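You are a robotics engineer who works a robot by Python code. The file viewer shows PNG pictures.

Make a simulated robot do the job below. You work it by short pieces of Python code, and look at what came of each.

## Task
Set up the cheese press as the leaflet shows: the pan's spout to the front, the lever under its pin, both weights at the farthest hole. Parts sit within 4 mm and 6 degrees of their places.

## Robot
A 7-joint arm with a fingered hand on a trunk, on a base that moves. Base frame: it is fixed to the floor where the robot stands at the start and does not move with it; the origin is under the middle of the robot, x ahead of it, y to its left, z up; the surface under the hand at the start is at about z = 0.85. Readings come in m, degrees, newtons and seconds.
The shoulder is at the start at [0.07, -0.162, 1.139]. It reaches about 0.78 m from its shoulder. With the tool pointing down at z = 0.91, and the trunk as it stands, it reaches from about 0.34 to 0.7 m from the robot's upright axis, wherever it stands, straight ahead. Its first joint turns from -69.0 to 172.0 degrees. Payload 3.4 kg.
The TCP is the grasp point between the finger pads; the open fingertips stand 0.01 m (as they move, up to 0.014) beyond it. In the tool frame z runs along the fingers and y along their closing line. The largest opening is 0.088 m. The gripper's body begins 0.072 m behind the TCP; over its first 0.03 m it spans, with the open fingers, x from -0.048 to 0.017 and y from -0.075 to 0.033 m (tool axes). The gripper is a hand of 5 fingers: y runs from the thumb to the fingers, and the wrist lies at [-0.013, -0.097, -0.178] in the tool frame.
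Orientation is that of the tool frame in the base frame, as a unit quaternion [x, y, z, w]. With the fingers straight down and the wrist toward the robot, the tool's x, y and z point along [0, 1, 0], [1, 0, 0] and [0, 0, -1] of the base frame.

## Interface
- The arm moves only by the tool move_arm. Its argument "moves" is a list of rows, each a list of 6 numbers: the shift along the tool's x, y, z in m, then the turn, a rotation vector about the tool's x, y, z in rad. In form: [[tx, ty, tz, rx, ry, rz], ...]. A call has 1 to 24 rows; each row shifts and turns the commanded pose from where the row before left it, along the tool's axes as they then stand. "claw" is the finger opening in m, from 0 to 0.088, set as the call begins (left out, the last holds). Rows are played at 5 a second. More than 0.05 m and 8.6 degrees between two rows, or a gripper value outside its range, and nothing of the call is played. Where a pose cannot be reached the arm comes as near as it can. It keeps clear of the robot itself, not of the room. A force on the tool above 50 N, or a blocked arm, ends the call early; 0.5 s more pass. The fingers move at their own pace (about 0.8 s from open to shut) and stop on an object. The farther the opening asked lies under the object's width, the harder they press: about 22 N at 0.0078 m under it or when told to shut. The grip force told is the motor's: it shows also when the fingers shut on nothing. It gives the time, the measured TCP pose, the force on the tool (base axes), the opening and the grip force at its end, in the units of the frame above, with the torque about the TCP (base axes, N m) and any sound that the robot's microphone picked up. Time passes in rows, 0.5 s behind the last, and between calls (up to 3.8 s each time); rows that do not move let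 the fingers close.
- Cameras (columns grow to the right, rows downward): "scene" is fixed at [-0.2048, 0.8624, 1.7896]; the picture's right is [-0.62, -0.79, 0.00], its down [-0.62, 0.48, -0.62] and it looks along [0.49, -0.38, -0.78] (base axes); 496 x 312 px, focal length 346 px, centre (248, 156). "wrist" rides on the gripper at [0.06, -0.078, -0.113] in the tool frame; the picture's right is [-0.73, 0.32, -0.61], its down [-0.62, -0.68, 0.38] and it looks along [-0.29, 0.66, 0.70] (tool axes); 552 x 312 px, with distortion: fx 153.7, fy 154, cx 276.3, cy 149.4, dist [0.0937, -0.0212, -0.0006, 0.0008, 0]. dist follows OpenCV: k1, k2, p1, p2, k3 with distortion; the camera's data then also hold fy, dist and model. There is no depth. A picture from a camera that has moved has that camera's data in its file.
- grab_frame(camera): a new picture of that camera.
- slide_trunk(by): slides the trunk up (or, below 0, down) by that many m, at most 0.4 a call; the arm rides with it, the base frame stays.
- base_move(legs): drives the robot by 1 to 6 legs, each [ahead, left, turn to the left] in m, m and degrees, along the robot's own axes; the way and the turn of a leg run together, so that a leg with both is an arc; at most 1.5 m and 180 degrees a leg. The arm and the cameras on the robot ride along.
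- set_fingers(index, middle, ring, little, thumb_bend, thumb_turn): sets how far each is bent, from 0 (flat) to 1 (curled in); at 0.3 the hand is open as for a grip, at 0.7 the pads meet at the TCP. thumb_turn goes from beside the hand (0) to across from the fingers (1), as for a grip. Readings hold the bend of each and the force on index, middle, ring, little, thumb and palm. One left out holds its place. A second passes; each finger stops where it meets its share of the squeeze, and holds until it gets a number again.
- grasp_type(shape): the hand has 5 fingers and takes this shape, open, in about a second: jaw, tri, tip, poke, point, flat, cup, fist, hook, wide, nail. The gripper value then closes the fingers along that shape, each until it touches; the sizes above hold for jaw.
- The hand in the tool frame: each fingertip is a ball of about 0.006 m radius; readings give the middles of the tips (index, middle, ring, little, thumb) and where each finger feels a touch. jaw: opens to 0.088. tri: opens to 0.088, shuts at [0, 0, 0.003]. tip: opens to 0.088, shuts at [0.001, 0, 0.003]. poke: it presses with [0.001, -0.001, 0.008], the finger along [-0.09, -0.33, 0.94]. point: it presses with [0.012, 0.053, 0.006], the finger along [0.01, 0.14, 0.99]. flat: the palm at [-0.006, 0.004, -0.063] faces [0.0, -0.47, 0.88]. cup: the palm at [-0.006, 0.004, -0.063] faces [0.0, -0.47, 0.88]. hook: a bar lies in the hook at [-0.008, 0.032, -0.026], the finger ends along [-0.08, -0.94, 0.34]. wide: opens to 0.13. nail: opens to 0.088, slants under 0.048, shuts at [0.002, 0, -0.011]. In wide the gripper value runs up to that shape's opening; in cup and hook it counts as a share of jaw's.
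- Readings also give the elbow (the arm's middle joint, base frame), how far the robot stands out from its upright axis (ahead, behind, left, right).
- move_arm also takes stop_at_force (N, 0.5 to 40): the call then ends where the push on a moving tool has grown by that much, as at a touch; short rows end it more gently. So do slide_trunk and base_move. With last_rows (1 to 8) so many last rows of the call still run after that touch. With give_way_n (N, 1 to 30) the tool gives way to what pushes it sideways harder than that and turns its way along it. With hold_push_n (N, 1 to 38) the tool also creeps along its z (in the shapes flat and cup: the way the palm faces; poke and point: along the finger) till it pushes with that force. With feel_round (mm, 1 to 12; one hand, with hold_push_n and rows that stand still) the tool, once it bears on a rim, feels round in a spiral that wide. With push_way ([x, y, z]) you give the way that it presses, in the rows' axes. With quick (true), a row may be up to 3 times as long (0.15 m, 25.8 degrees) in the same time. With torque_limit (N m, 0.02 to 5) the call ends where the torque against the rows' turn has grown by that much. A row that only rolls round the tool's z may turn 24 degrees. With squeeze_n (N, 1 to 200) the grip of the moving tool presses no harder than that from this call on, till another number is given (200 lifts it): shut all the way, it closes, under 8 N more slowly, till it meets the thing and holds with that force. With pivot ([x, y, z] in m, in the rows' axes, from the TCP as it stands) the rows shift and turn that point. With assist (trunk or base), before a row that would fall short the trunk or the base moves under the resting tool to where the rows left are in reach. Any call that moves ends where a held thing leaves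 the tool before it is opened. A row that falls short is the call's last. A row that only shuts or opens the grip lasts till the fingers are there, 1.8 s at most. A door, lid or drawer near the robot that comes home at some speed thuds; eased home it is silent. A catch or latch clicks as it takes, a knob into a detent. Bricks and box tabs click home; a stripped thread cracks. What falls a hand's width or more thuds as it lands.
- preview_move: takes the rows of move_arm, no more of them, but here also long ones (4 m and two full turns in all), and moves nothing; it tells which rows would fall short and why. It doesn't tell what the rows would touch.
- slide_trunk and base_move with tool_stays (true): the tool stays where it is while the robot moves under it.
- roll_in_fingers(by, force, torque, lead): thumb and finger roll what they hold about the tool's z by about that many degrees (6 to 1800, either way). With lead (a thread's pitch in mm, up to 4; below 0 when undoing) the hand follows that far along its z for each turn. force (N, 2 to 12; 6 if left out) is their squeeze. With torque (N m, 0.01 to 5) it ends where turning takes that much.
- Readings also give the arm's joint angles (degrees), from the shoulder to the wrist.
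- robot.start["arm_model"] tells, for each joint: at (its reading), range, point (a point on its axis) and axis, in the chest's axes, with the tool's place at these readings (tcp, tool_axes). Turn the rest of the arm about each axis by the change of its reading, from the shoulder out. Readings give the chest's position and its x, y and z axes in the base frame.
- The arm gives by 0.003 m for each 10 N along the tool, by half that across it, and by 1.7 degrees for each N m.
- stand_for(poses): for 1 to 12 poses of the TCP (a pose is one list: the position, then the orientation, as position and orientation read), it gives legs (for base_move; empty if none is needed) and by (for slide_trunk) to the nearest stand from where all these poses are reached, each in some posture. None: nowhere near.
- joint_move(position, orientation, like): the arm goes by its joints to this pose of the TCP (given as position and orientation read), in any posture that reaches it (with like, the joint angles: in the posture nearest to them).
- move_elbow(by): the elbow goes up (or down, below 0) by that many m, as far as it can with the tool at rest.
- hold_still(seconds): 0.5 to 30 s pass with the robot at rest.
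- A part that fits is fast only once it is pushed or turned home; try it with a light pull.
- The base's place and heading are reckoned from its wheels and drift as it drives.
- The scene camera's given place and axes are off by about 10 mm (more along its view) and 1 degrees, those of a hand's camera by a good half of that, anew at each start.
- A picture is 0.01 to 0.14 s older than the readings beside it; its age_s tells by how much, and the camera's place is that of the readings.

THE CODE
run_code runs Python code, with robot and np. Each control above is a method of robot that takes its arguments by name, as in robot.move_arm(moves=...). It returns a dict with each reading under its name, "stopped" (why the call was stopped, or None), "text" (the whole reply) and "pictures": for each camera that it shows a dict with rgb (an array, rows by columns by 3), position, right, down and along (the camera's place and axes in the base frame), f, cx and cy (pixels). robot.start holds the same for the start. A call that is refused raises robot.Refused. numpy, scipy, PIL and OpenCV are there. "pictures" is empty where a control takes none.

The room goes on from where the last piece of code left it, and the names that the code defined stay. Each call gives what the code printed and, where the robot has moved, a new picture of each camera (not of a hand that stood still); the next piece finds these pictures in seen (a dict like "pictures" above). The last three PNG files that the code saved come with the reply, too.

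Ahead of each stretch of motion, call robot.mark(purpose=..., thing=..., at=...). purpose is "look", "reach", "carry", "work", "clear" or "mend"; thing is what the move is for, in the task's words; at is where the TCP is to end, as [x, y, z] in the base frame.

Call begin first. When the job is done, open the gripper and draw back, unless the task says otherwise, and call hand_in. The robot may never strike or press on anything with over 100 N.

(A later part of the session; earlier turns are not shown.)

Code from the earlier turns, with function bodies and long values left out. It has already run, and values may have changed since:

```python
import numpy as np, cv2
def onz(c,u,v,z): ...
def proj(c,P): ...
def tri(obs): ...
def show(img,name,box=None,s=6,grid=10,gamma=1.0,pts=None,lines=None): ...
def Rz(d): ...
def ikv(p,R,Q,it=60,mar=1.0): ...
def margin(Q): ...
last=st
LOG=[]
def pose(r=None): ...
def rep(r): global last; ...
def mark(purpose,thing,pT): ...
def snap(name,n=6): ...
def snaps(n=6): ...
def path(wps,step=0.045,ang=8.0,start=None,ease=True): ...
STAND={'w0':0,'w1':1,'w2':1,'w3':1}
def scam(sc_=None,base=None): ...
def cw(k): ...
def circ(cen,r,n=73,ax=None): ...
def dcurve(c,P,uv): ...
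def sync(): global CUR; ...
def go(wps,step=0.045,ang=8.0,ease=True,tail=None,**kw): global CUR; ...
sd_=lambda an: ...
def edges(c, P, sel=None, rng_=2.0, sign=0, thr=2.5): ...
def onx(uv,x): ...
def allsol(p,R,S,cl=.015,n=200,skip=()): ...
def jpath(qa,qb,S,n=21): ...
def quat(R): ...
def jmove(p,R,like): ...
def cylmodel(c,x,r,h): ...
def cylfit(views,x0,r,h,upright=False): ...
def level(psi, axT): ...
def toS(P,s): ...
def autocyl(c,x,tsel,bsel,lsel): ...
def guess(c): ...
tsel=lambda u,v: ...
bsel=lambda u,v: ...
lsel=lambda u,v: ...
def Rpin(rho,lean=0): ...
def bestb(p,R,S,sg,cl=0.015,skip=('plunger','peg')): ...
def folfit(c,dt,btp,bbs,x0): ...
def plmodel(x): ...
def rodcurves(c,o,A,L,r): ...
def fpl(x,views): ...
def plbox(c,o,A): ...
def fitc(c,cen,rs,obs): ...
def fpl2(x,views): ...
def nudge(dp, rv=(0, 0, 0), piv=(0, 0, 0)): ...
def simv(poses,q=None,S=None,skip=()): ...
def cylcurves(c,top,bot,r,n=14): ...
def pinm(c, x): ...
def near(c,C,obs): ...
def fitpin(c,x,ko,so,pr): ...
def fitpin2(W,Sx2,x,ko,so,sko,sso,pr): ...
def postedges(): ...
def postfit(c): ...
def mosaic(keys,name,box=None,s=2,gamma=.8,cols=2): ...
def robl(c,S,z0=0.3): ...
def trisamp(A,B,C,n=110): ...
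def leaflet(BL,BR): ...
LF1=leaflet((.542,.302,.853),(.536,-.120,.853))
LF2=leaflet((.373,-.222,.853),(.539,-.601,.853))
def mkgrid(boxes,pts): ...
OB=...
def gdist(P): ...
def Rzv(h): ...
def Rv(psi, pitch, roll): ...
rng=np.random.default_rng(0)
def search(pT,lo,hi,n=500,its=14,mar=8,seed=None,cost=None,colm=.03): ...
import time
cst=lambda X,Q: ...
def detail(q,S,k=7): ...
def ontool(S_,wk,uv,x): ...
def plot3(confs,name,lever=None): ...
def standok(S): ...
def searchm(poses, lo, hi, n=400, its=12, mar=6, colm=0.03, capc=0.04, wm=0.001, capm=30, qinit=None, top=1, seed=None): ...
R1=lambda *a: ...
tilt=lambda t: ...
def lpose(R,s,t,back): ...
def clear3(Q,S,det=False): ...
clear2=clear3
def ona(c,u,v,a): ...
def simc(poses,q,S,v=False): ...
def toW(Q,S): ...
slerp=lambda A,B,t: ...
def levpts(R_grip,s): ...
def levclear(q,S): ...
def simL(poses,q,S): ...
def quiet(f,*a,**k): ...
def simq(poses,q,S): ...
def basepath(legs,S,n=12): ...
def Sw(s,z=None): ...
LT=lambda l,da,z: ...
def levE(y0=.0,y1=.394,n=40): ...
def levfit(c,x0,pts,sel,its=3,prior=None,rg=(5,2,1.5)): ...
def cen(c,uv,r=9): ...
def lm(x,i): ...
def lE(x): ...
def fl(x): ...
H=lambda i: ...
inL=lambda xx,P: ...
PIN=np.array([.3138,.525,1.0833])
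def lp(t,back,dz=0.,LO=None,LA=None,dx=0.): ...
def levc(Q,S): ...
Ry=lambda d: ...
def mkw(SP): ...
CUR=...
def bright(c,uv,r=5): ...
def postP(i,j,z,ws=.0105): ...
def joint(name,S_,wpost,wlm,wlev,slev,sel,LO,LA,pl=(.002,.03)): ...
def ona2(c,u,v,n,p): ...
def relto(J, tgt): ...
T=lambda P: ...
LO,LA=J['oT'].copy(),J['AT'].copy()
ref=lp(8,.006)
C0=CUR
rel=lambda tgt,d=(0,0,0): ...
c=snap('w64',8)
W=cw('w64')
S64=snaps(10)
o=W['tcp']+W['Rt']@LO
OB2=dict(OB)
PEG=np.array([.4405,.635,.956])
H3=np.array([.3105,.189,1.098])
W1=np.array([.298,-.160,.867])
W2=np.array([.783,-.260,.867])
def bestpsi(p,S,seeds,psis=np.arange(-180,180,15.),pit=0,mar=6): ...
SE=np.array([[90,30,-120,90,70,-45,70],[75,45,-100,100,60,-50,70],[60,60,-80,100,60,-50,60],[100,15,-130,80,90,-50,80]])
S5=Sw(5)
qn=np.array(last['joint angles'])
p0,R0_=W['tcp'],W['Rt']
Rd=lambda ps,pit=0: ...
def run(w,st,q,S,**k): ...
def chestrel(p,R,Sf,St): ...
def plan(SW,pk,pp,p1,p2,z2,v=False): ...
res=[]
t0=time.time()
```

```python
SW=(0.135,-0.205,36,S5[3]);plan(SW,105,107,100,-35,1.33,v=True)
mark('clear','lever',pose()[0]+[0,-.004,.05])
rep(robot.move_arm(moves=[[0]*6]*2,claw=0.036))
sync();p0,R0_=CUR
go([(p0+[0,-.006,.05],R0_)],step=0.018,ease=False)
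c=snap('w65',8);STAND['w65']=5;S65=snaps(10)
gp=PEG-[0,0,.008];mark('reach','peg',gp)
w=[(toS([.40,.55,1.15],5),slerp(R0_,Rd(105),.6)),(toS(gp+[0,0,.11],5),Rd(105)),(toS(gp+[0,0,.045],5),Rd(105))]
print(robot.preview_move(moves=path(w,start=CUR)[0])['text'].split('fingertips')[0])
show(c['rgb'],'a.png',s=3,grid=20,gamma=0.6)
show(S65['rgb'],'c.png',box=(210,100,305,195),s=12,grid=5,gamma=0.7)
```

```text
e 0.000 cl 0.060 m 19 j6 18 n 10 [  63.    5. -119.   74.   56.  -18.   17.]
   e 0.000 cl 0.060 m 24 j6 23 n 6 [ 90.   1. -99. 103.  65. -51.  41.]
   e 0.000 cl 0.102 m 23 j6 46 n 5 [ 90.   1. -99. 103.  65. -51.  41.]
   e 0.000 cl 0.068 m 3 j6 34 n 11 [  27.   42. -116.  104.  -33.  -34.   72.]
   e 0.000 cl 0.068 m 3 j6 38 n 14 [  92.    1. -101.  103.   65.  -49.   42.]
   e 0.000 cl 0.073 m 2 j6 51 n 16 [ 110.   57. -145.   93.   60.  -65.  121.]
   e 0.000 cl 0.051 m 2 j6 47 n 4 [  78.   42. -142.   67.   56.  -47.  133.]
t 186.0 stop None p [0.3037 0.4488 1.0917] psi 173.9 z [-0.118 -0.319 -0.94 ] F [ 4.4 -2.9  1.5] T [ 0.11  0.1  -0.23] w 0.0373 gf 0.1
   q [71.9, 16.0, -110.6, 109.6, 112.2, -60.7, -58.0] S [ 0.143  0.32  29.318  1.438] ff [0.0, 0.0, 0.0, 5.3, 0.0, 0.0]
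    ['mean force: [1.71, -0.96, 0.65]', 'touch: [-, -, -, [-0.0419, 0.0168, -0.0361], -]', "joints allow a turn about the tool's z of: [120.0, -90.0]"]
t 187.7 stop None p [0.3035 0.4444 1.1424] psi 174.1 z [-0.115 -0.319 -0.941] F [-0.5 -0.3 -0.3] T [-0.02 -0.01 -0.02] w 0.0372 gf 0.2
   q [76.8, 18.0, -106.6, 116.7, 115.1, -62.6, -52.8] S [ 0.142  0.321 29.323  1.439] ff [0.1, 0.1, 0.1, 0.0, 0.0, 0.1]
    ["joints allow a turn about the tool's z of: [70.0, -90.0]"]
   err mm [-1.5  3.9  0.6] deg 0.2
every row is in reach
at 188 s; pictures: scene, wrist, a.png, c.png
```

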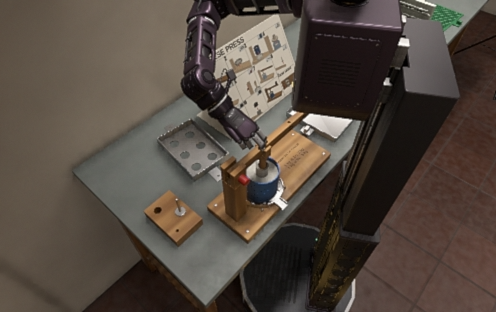

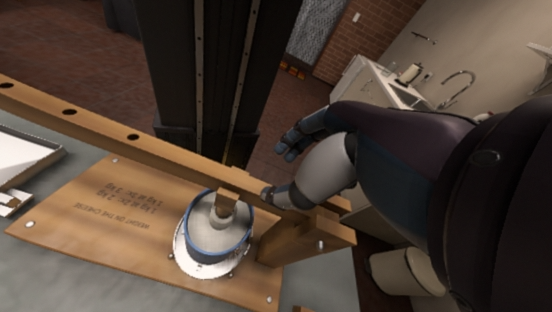

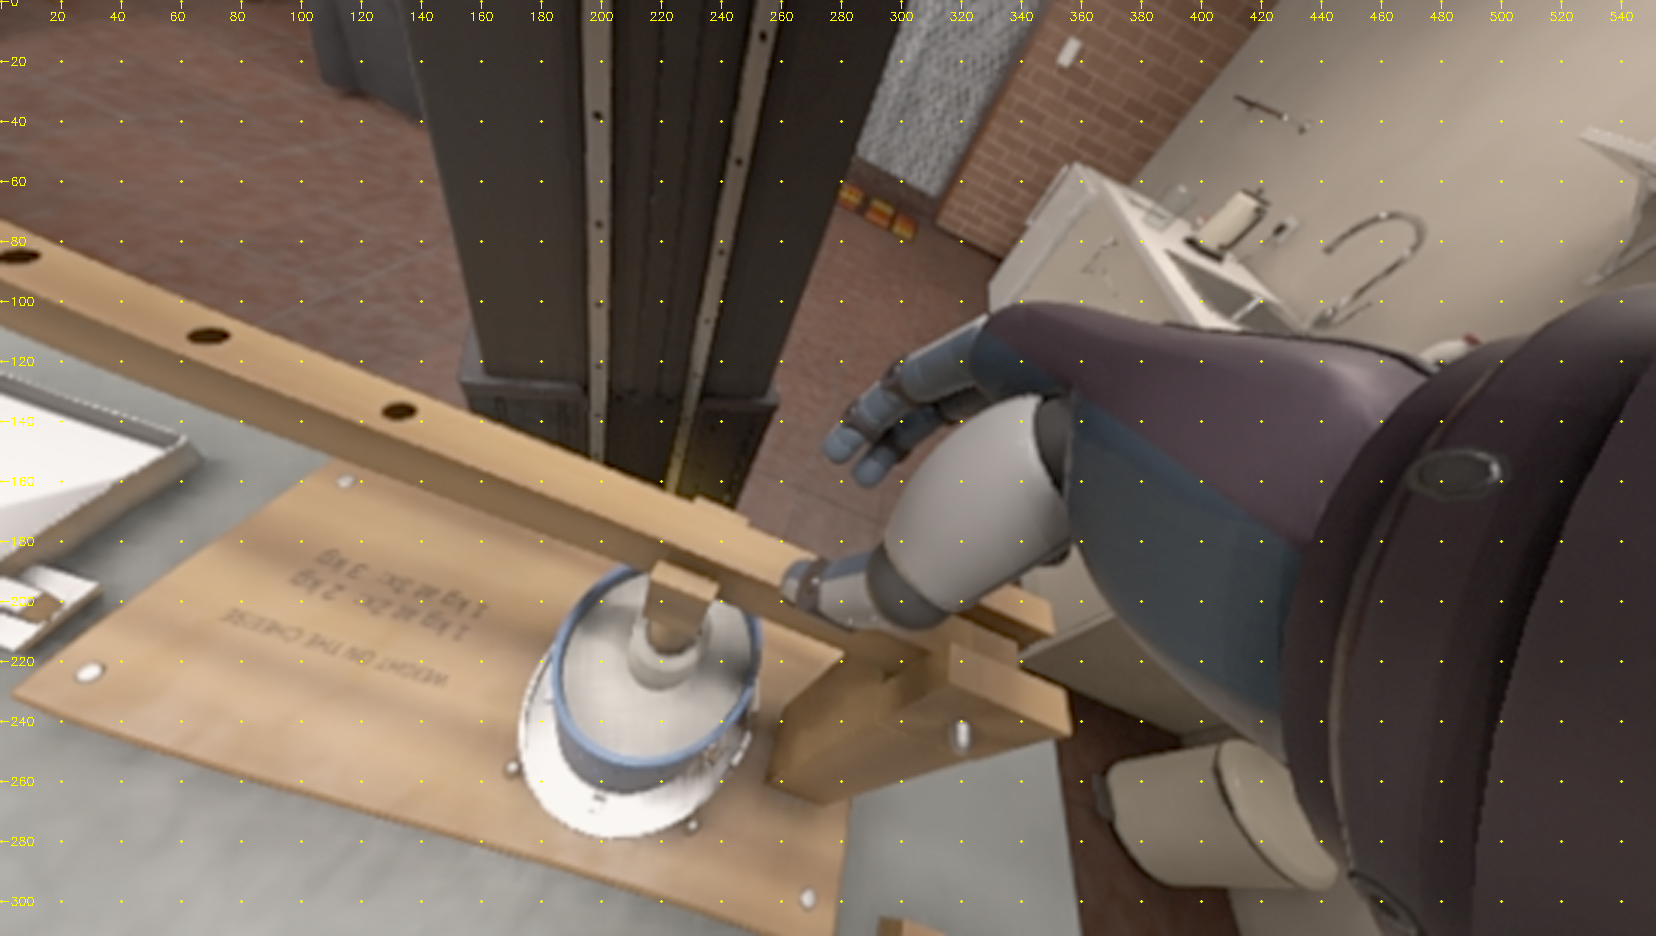

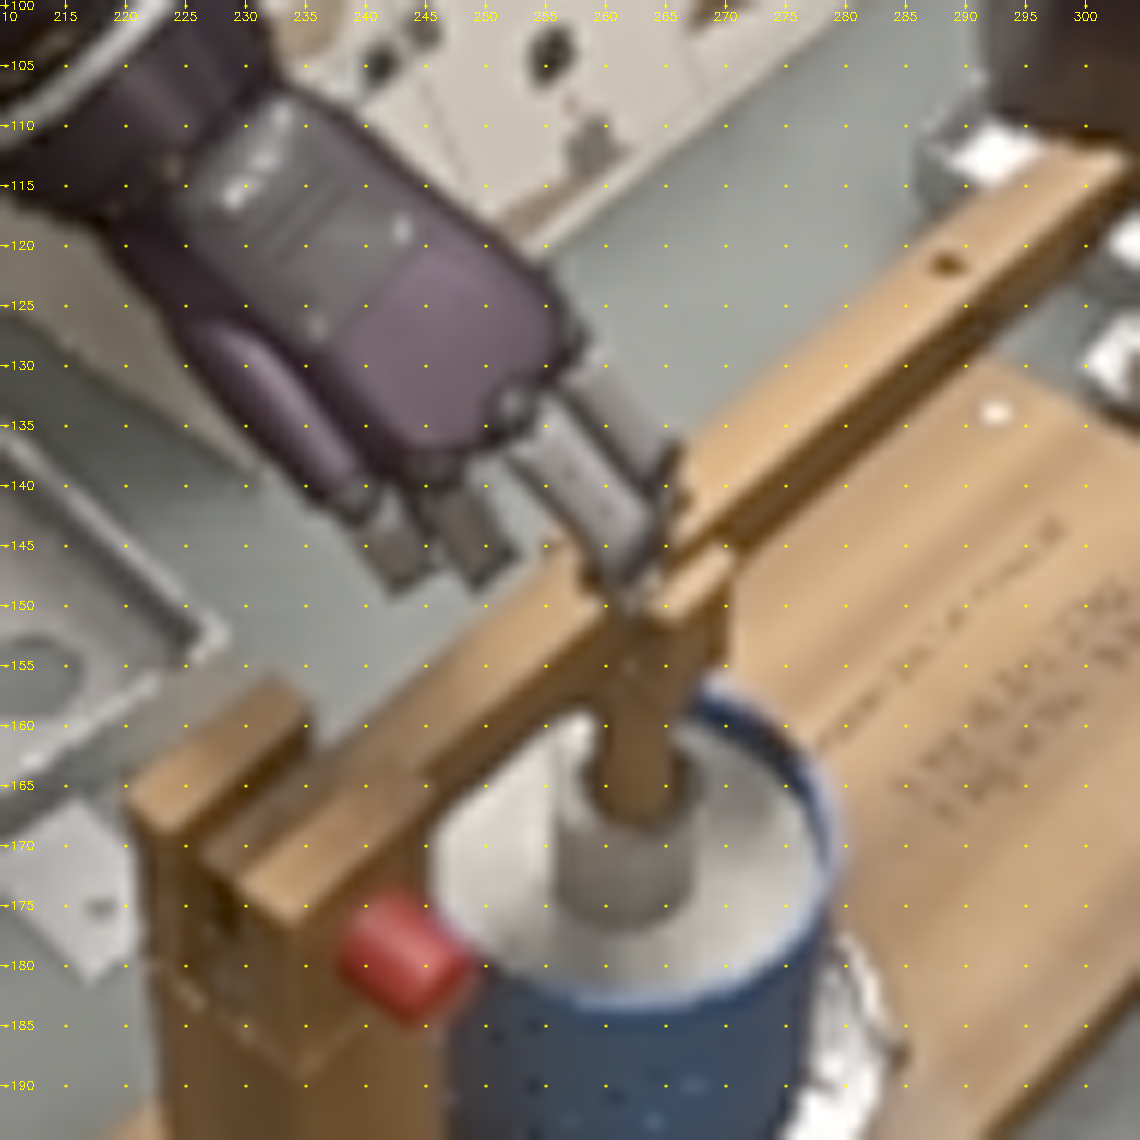

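```python
W=cw('w65');Sx=scam(base=S65)
hs=[cen(W,uv,12)[0] for uv in [(132.7,136.7),(69.5,111.5)]]+[np.array([5.5,85.3])]
print(tri([(W,*hs[0]),(Sx,288.4,121.6)]),[onz(W,*uv,1.0985).round(4) for uv in hs])
go(w,claw=0.028)
c=snap('w66',8);STAND['w66']=5;W=cw('w66');S66=snaps(10);print(W['tcp'])
show(c['rgb'],'a.png',box=(200,130,330,230),s=10,grid=10,gamma=0.7,lines=[proj(W,circ(PEG,.004)),proj(W,circ([.4402,.6353,.889],.015))])
show(S66['rgb'],'c.png',box=(140,90,340,240),s=7,grid=10,gamma=0.7)
```

```text
(array([0.31099481, 0.29931259, 1.09734136]), [array([0.4, 0.3]), array([ 0.1, -0.1])]) [array([0.3115, 0.2997, 1.0985]), array([0.3107, 0.2446, 1.0985]), array([0.3102, 0.1901, 1.0985])]
t 190.8 stop None p [0.428  0.6381 0.9921] psi 105.1 z [ 0.  0. -1.] F [-0.1 -0.4 -0.7] T [0.07 0.02 0.01] w 0.026 gf 0.1
   q [64.8, 9.1, -112.3, 82.5, 54.2, -26.6, 17.3] S [ 0.141  0.321 29.323  1.442] ff [0.1, 0.0, 0.0, 0.0, 0.0, 0.1]
    ["joints allow a turn about the tool's z of: [70.0, 0.0]"]
   err mm [-3.   5.1 -0.9] deg 0.1
[0.4370382  0.63902482 0.99104784]
at 191 s; pictures: scene, wrist, a.png, c.png
```

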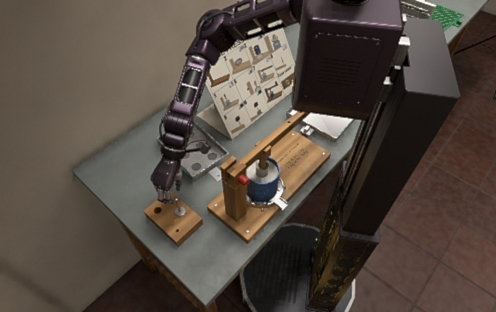

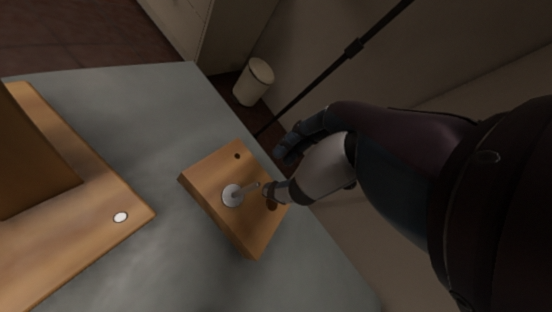

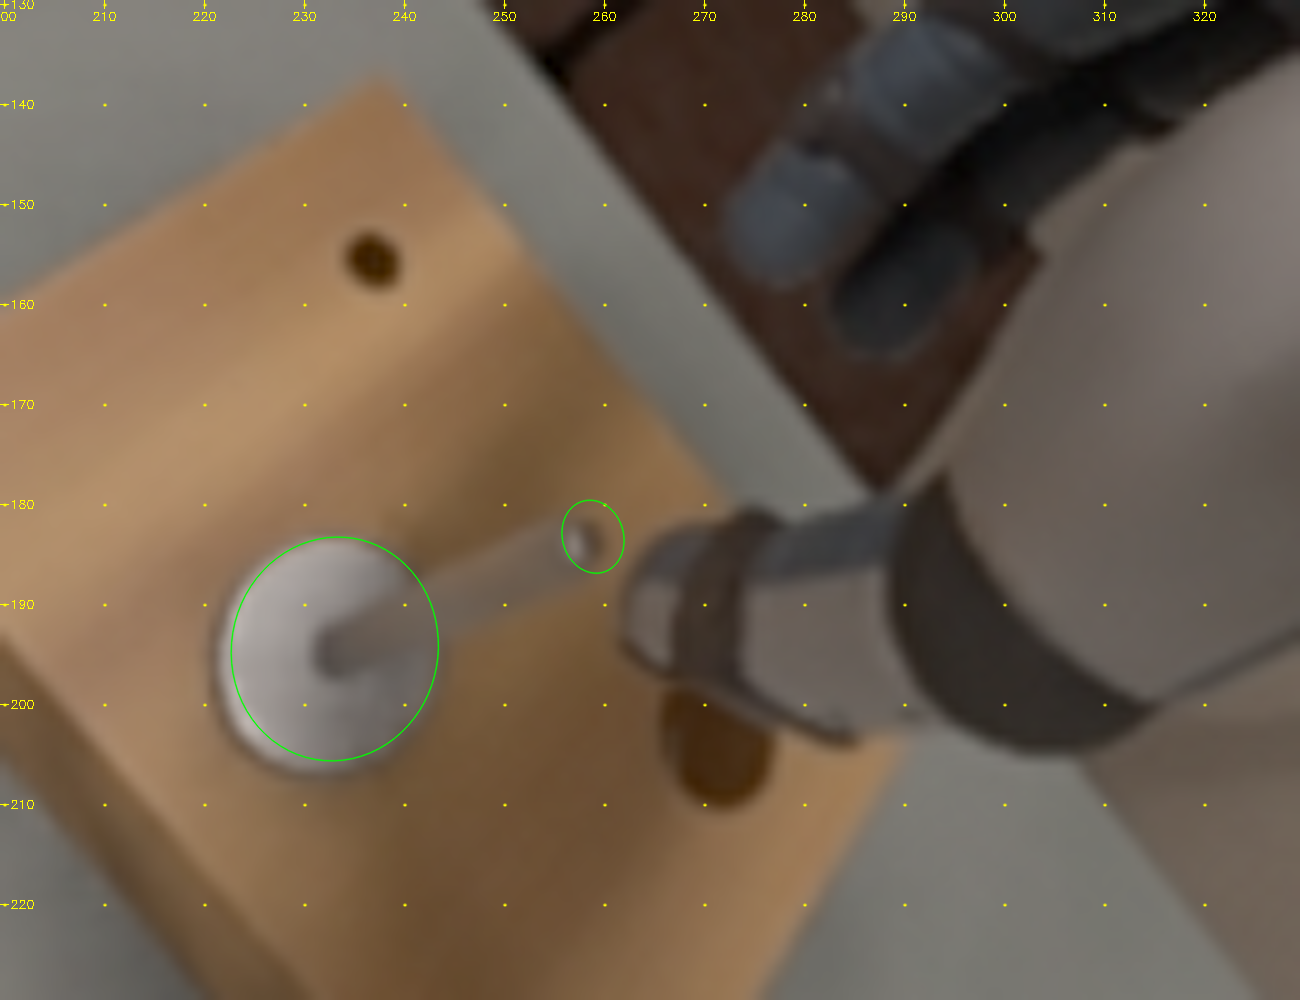

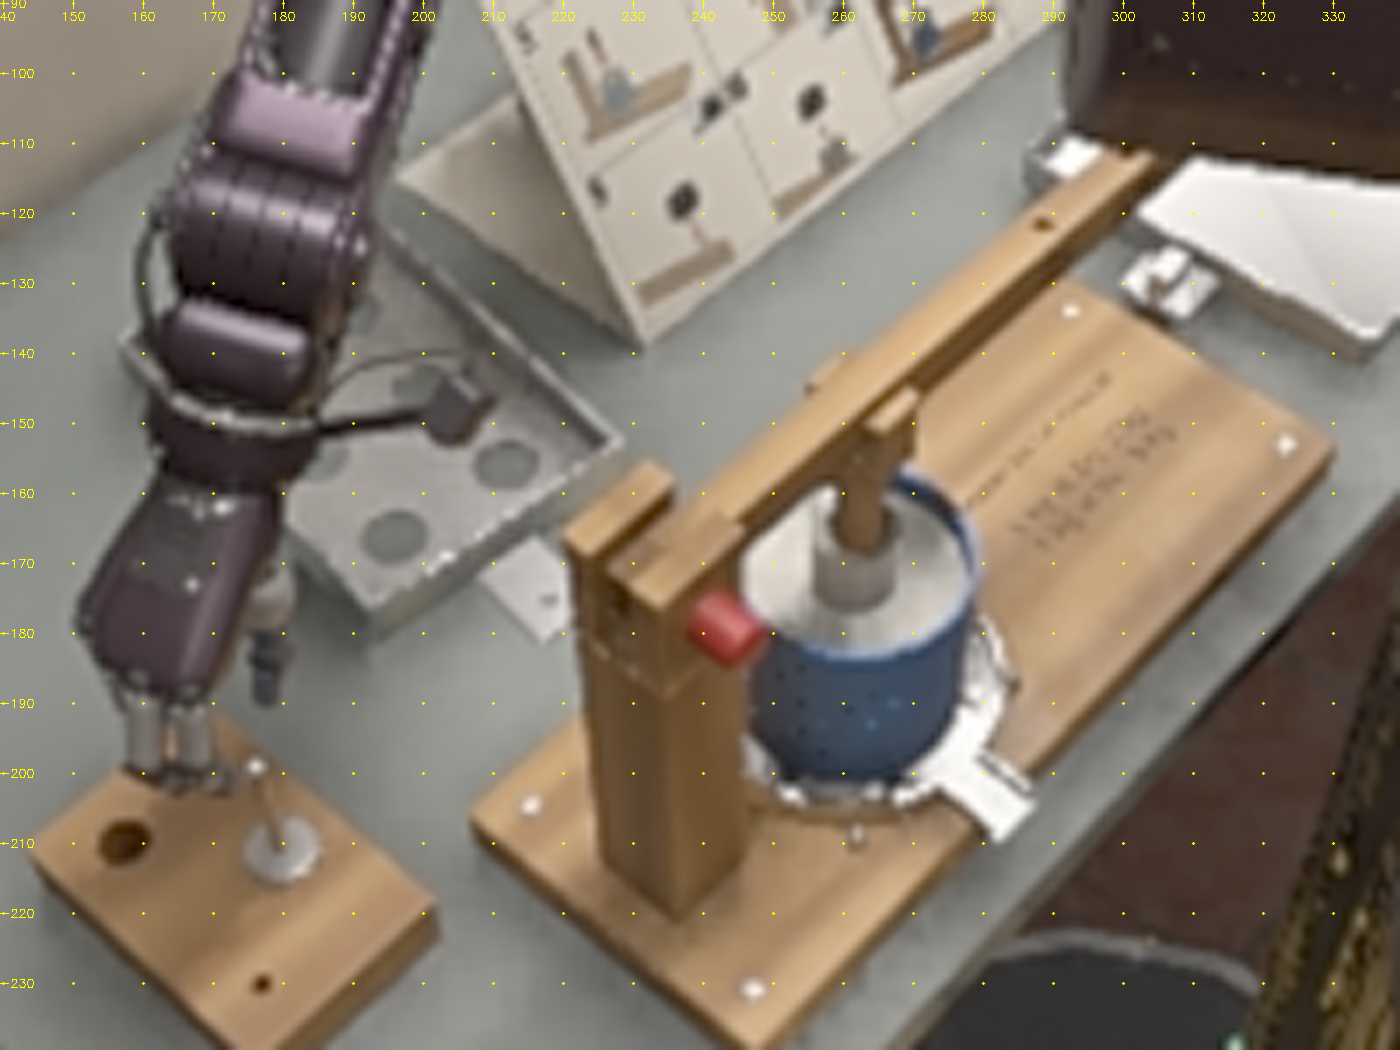

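```python
pc_=onz(W,232.6,194.8,.889);print(pc_,onz(W,257.5,183.7,.954))
gp=np.array([pc_[0],pc_[1],.944]);d=gp-W['tcp'];print(d)
go([nudge([d[0],d[1],-.022]),nudge(d)],step=0.016)
c=snap('w67',8);STAND['w67']=5;W=cw('w67');print(W['tcp'],c['tips'])
show(c['rgb'],'a.png',box=(220,130,320,215),s=12,grid=10,gamma=0.6,lines=[proj(W,np.array([W['tcp']-[0,0,.056],W['tcp']+[0,0,.01]]))],pts=proj(W,W['tcp']+c['tips'][[0,1,4]]@W['Rt'].T))
```

```text
[0.4401276  0.63373895 0.889     ] [0.44028643 0.63451077 0.954     ]
[ 0.0030894  -0.00528586 -0.04704784]
t 192.0 stop None p [0.4303 0.6307 0.9464] psi 105.1 z [ 0.    -0.002 -1.   ] F [-0.3  0.2  0.3] T [-0.01  0.03  0.01] w 0.026 gf 0.0
   q [61.3, 6.8, -116.2, 74.1, 55.8, -20.1, 14.1] S [ 0.141  0.321 29.323  1.44 ] ff [0.1, 0.1, 0.0, 0.0, 0.0, 0.1]
    ["joints allow a turn about the tool's z of: [80.0, 0.0]"]
   err mm [-3.8  2.9  0.4] deg 0.1
[0.43848837 0.63344666 0.94647611] [[ 0.007   0.0199  0.0027]
 [-0.0073  0.02    0.0028]
 [-0.0214 -0.0065 -0.0459]
 [-0.0308 -0.0069 -0.052 ]
 [-0.0004 -0.0208  0.0032]]
at 192 s; pictures: scene, wrist, a.png
```

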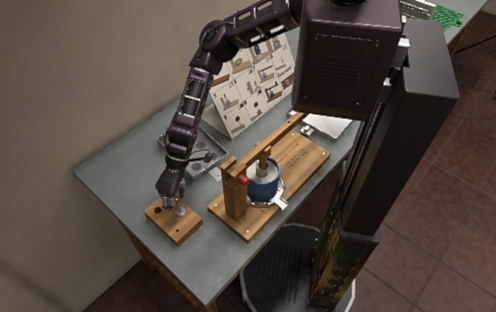

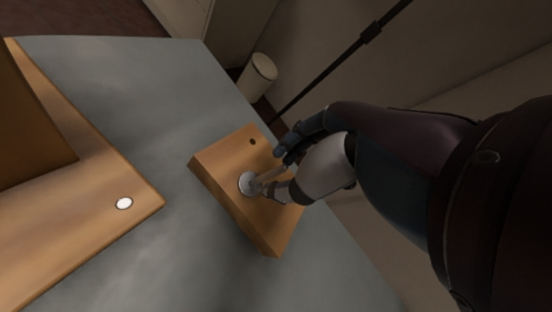

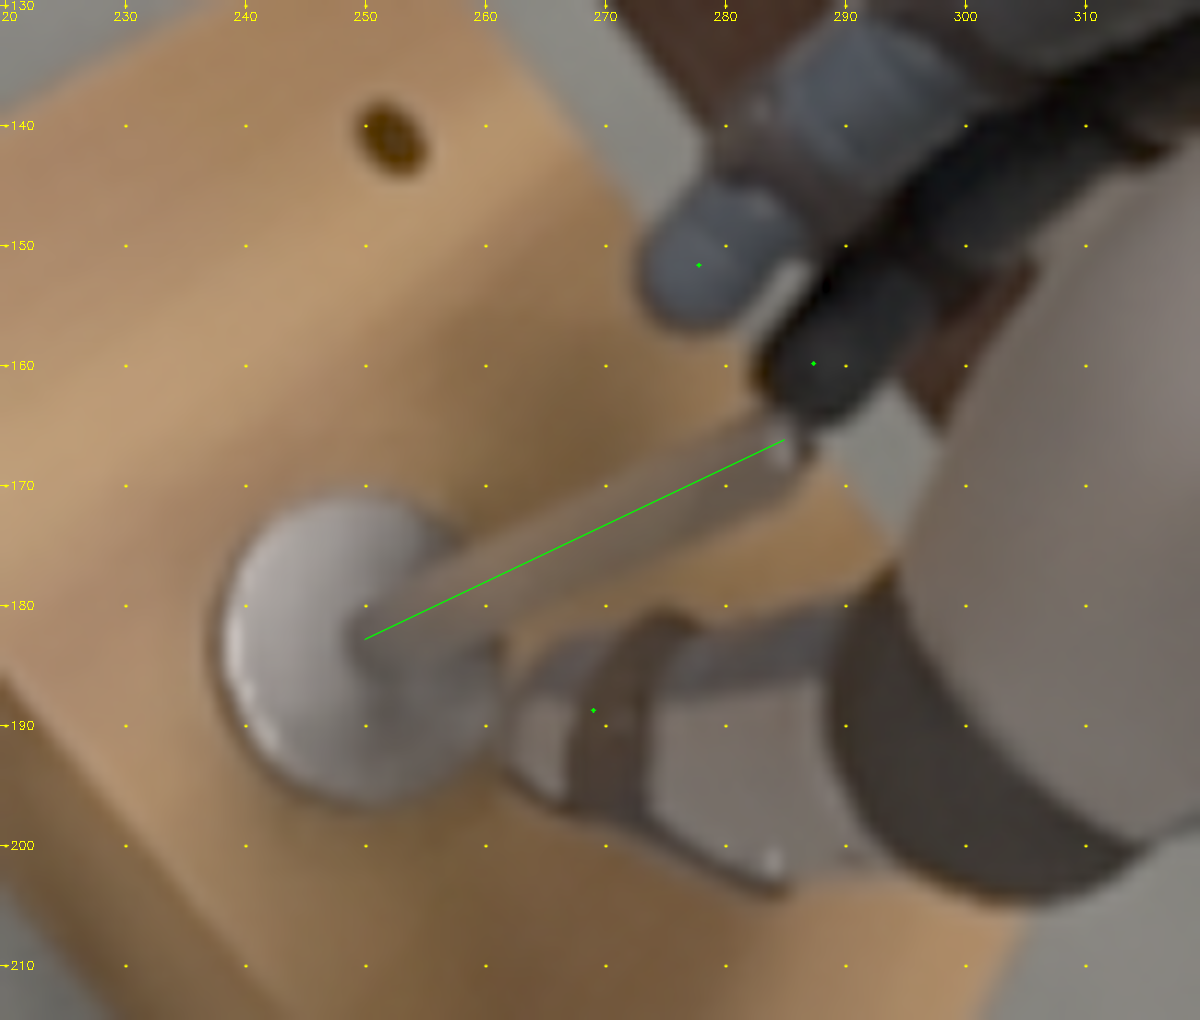

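```python
rep(robot.move_arm(moves=[[0]*6]*3,claw=0.0,squeeze_n=9))
c=snap('w68',8);STAND['w68']=5;W=cw('w68');print(W['tcp'],c['tips'])
show(c['rgb'],'a.png',box=(220,130,320,215),s=12,grid=10,gamma=0.6,lines=[proj(W,np.array([W['tcp']-[0,0,.056],W['tcp']+[0,0,.01]]))],pts=proj(W,W['tcp']+c['tips'][[0,1,4]]@W['Rt'].T))
```

```text
t 194.2 stop None p [0.4307 0.6303 0.9464] psi 105.1 z [ 0.    -0.002 -1.   ] F [ 0.5 -0.6  0.2] T [-0.06 -0.03 -0.02] w 0.0 gf 9.3
   q [61.2, 6.8, -116.1, 74.2, 55.7, -20.1, 14.1] S [ 0.142  0.321 29.323  1.44 ] ff [4.9, 4.7, 0.0, 0.0, 5.4, 0.0]
    ['mean force: [0.29, -0.32, 0.17]', 'touch: [[0.0038, 0.006, -0.002], [-0.0039, 0.0077, -0.0001], -, -, [0.001, 0.0028, 0.0011]]', "joints allow a turn about the tool's z of: [80.0, 0.0]"]
[0.43869993 0.63310343 0.94648727] [[ 0.0071  0.0024  0.0014]
 [-0.0089  0.0049  0.0031]
 [-0.0213 -0.0052 -0.0537]
 [-0.0311 -0.0067 -0.0568]
 [-0.001   0.0001  0.0015]]
at 194 s; pictures: scene, wrist, a.png
```

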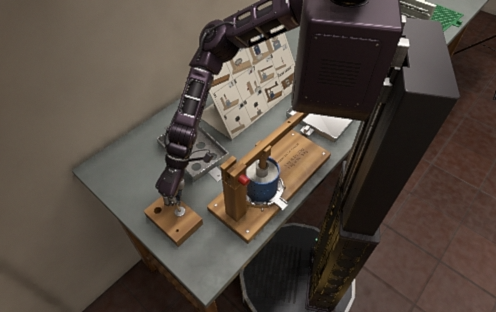

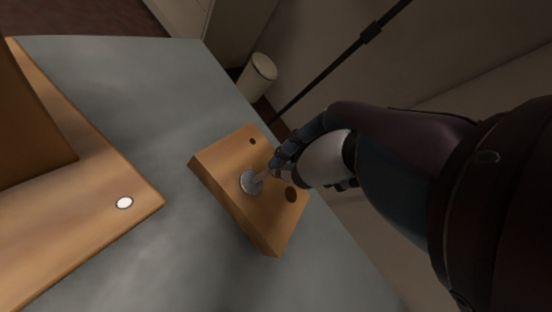

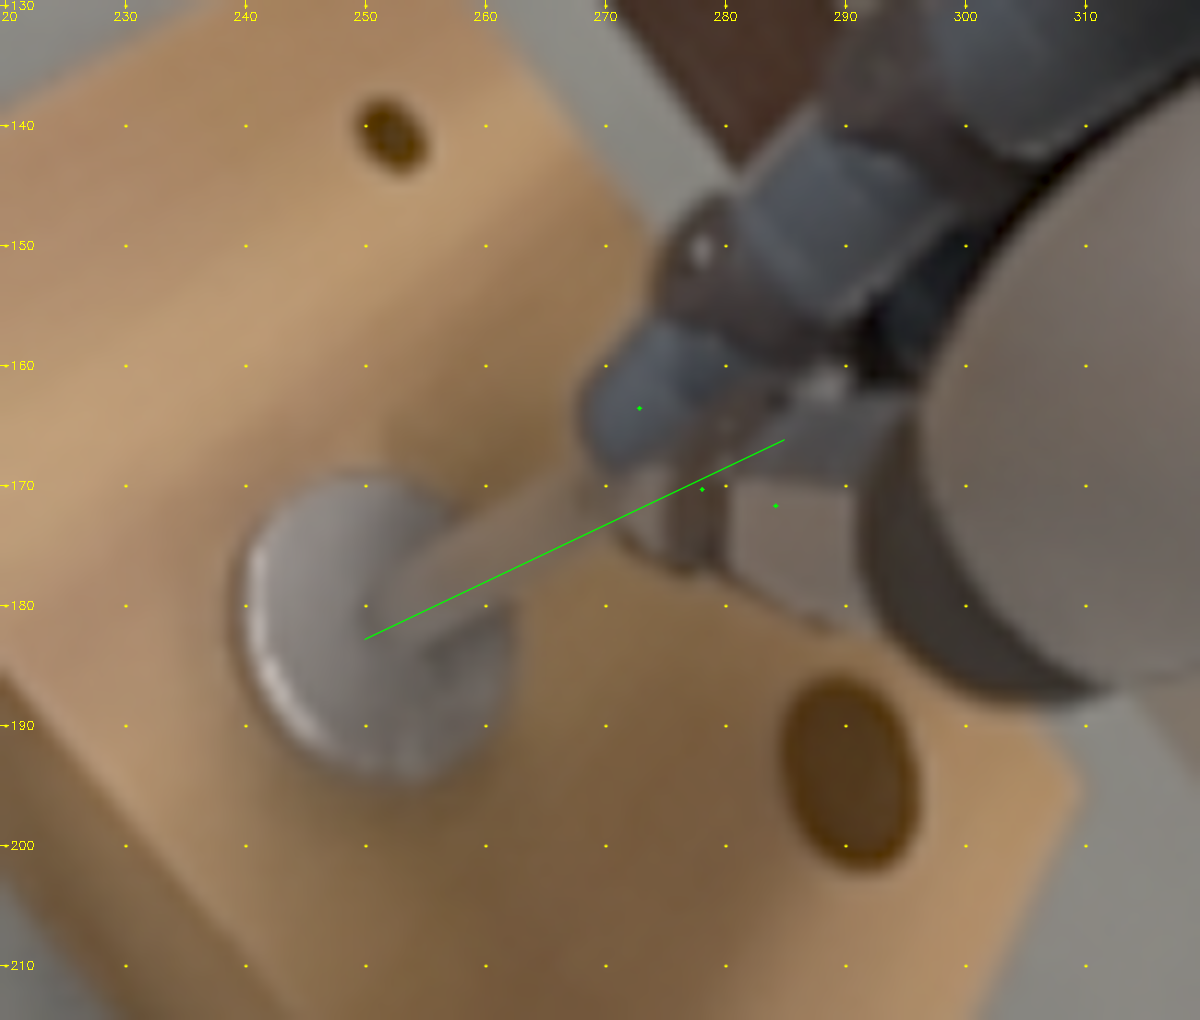

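```python
mark('carry','peg',(H3[0],H3[1],1.16))
dy=-0.006*CUR[1][:,1]
go([nudge(dy+[0,0,.003]),nudge(dy+[0,0,.045])],step=0.008,stop_at_force=4)
c=snap('w69',8);STAND['w69']=5;W=cw('w69');S69=snaps(10);print(W['tcp'],c['tips'])
show(c['rgb'],'a.png',box=(215,130,315,215),s=12,grid=10,gamma=0.6)
show(S69['rgb'],'c.png',box=(145,170,205,230),s=16,grid=10,gamma=0.7)
```

```text
t 197.2 stop None p [0.432  0.6259 0.9905] psi 105.1 z [ 0.    -0.002 -1.   ] F [ 0.4 -0.5 -0.9] T [ 0.   -0.03 -0.02] w 0.0 gf 9.4
   q [64.9, 11.5, -112.4, 85.1, 52.6, -26.8, 18.2] S [ 0.142  0.321 29.323  1.44 ] ff [0.4, 3.9, 0.1, 0.0, 0.0, 0.0]
    ['touch: [[0.0029, 0.0104, -0.0075], [-0.0035, 0.009, -0.0007], -, -, -]', "joints allow a turn about the tool's z of: [70.0, 0.0]"]
   err mm [-3.6  4.  -0.5] deg 0.1
[0.44081859 0.62666837 0.98874771] [[ 0.0071  0.0024  0.0014]
 [-0.0077  0.0034  0.002 ]
 [-0.021  -0.0042 -0.055 ]
 [-0.0311 -0.0041 -0.0589]
 [ 0.0002  0.0007  0.0001]]
at 197 s; pictures: scene, wrist, a.png, c.png
```

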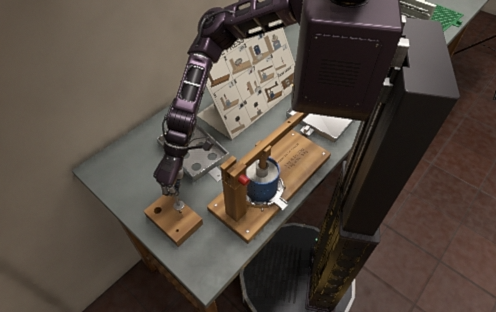

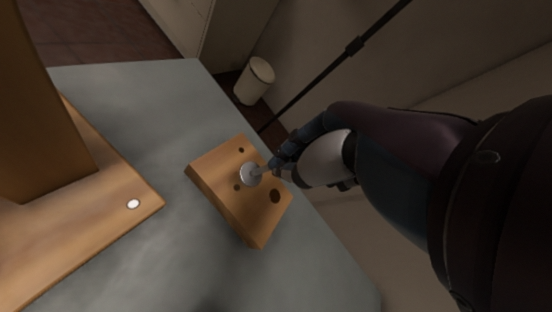

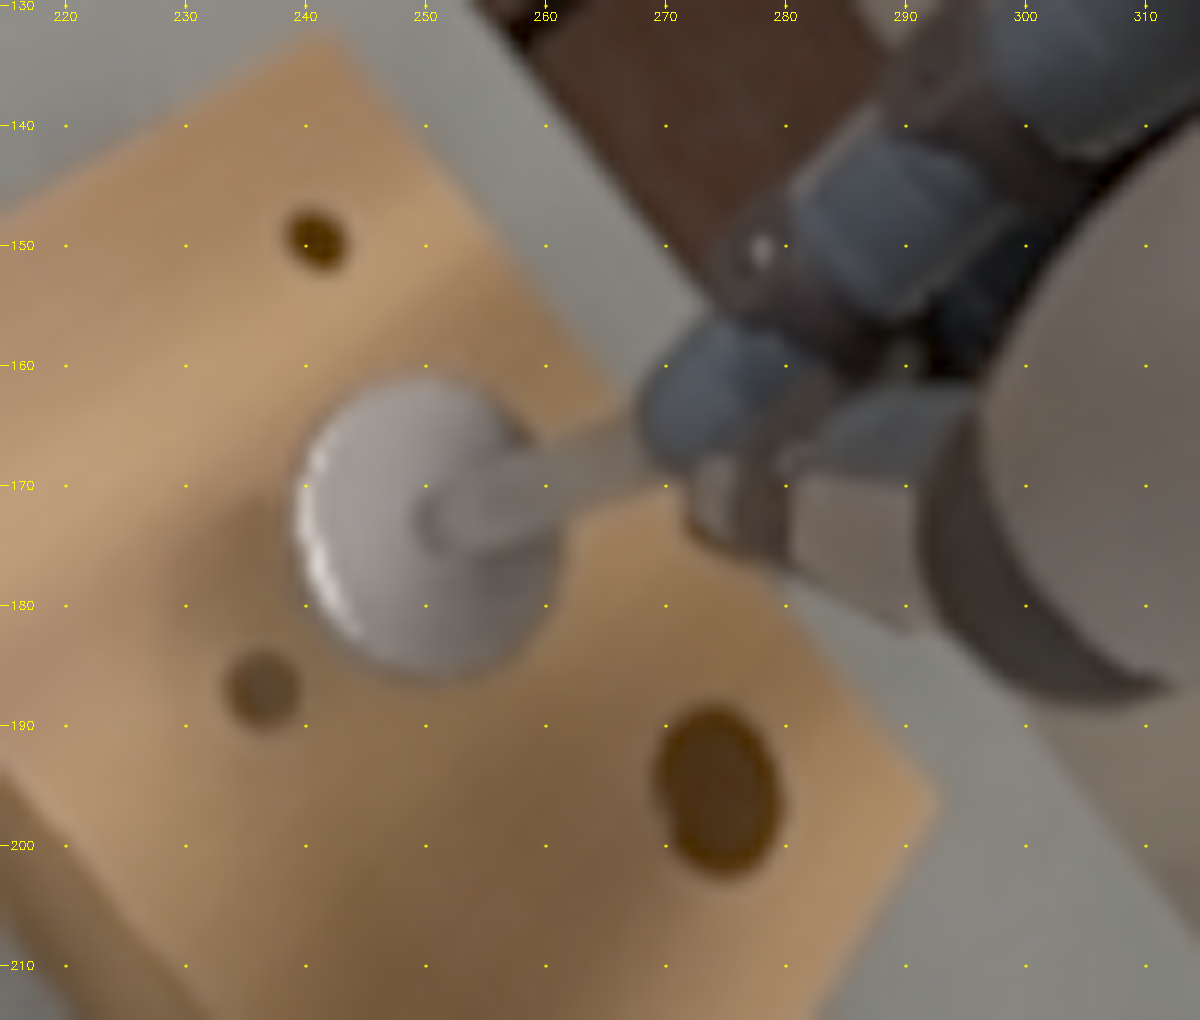

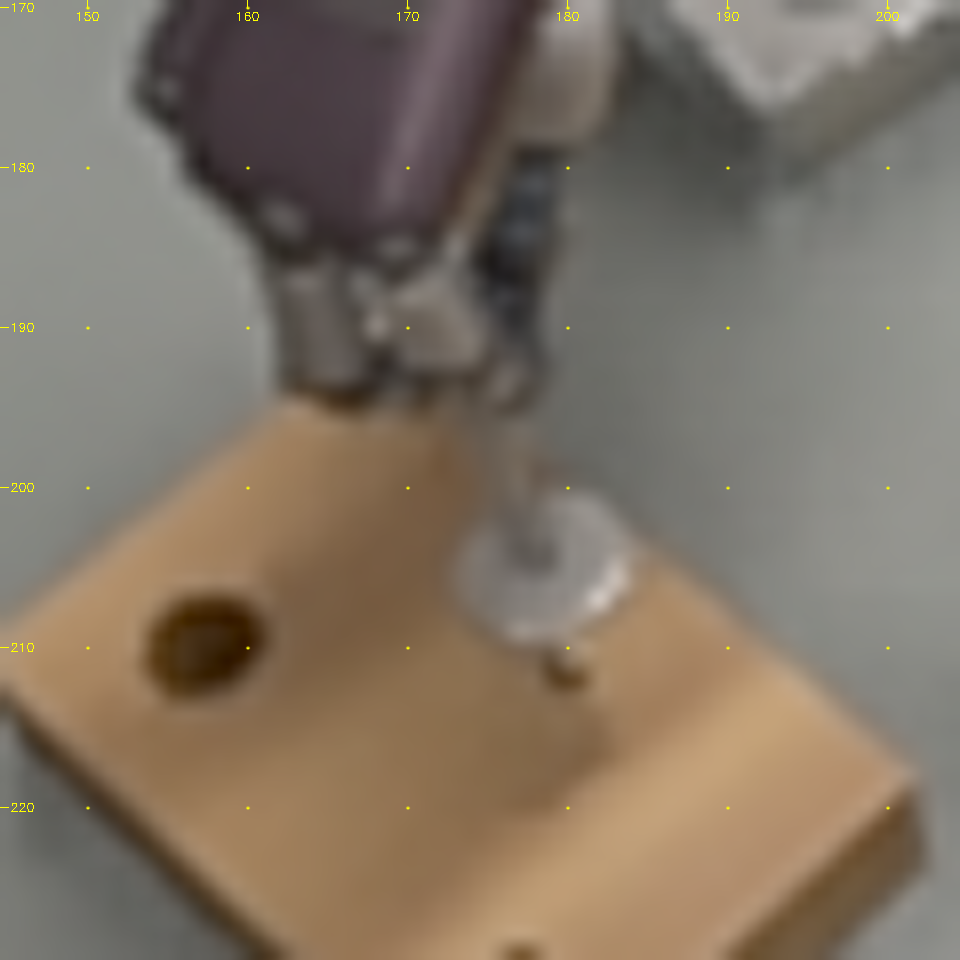

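```python
import inspect
c=snap('w70',10);STAND['w70']=5
show(c['f32'] if 'f32' in c else c['rgb'],'a.png',s=2,grid=0)
show(c['f32'],'b.png',box=(200,110,330,220),s=8)
S70=snaps(10)
show(S70['f32'],'c.png',box=(140,150,230,235),s=11)
print(c.keys())
```

```text
dict_keys(['position', 'right', 'down', 'along', 'f', 'cx', 'cy', 'fy', 'dist', 'model', 'age_s', 'rgb', 'f32', 'tcp', 'Rt', 'tips', 'S'])
at 197 s; pictures: a.png, b.png, c.png
```

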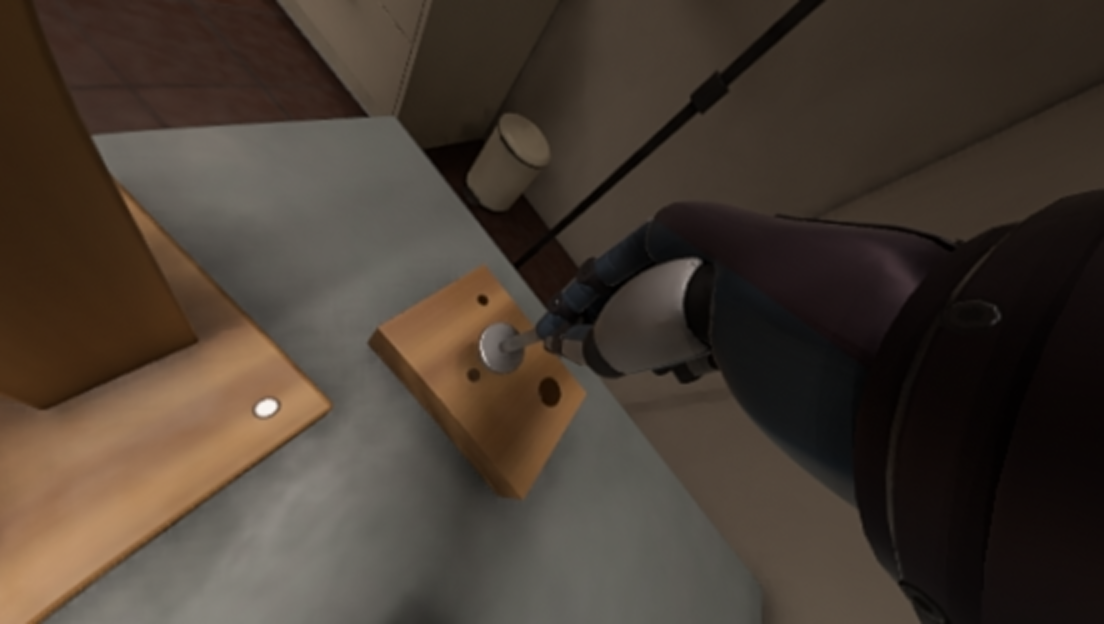

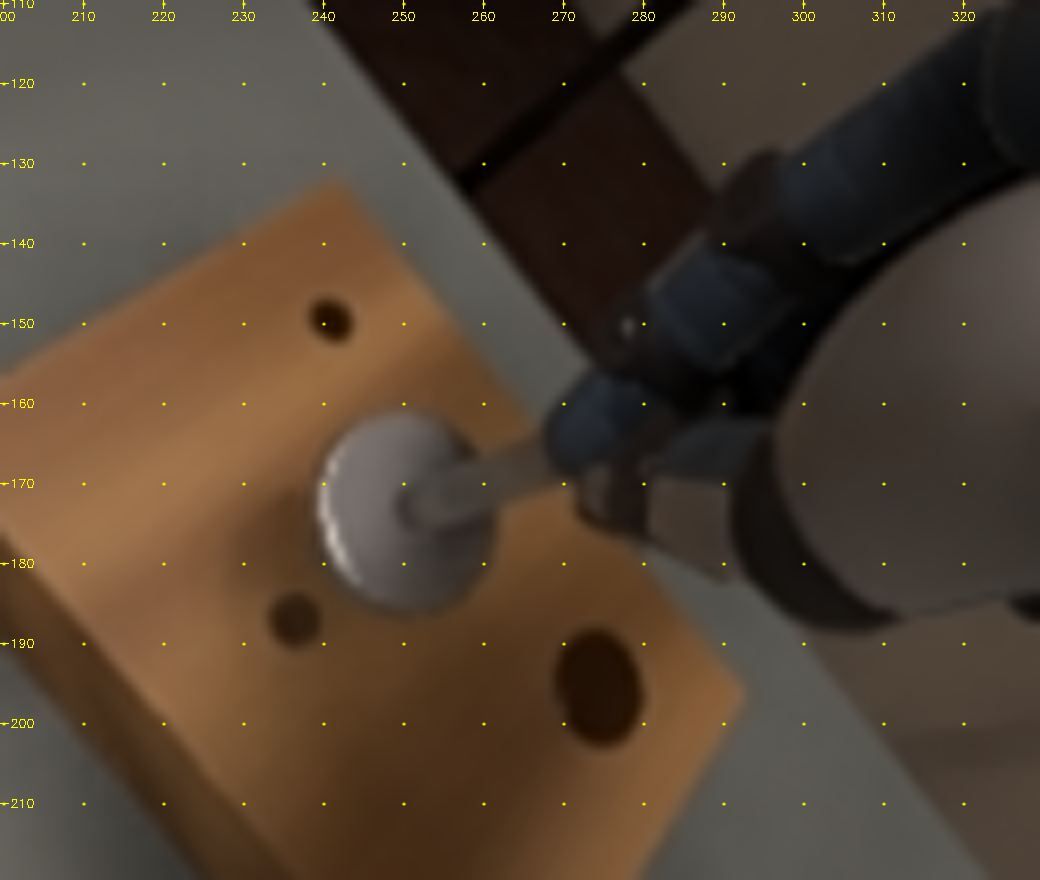

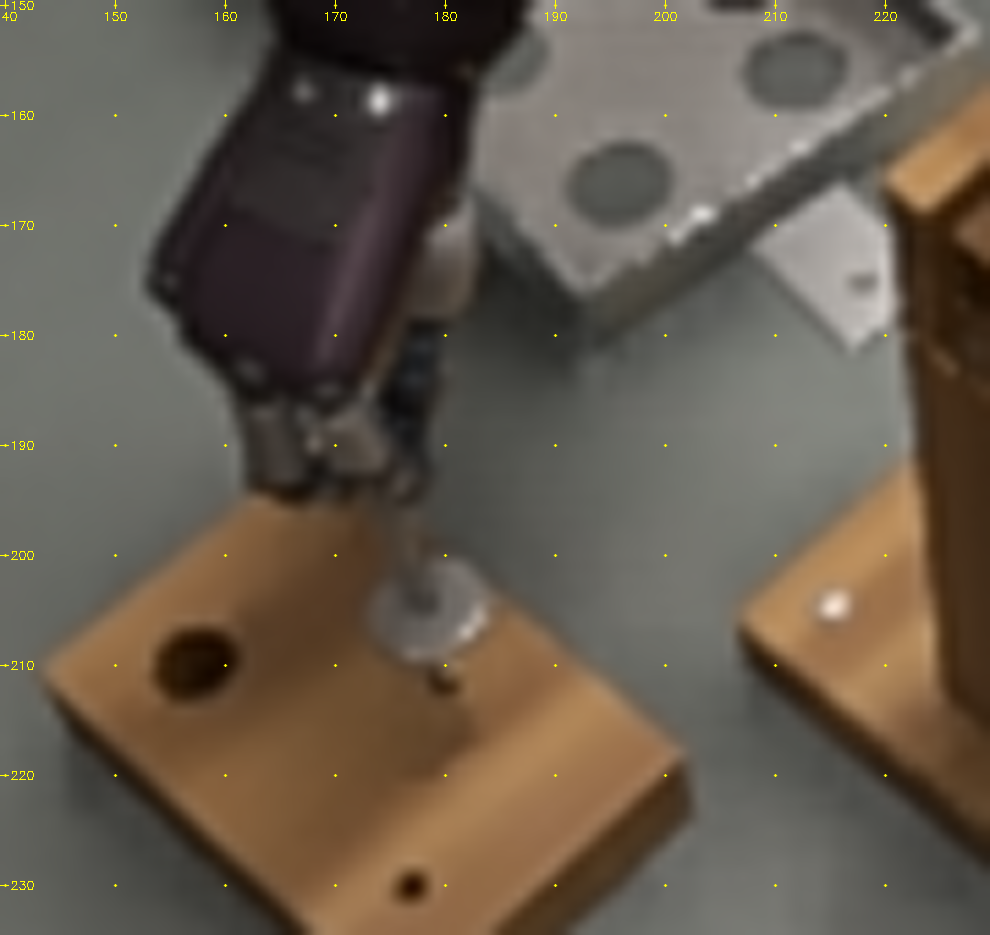

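```python
for r in LOG[-7:]:
    p,R=pose(r)
    print(r['time'],p.round(4),r['width'],r['grip_force'],r['bend'],r['finger forces'],r['touch'],r['fingertips'][0],r['fingertips'][1],r['fingertips'][4],r['force'])
cwc=cw('w70');cs=scam(base=S70)
print(cwc['tcp'],cwc['Rt'].round(3))
print(tri([(cwc,250.3,173.3),(cs,178.2,205.0)]))
print(tri([(cwc,236.3,187),(cs,180,211.6)]))
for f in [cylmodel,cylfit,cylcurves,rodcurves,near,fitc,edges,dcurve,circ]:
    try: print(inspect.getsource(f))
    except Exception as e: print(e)
print(PEG,H3,W1,W2,SW)
```

```text
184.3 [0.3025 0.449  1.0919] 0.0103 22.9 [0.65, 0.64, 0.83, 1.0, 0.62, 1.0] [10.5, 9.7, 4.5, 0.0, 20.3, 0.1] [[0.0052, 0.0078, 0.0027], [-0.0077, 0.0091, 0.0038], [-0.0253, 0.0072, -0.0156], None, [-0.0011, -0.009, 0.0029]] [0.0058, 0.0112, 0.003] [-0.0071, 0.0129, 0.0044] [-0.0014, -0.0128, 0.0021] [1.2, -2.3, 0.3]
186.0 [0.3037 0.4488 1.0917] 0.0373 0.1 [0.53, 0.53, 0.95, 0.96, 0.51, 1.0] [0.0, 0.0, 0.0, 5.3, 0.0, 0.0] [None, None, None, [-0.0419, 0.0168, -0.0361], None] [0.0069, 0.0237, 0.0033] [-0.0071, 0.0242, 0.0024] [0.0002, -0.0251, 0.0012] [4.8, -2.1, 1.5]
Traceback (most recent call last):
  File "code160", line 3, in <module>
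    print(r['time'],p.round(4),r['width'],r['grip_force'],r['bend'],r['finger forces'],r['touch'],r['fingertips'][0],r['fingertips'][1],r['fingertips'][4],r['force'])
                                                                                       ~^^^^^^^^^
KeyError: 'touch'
at 197 s; pictures: none, as the robot has not moved
```

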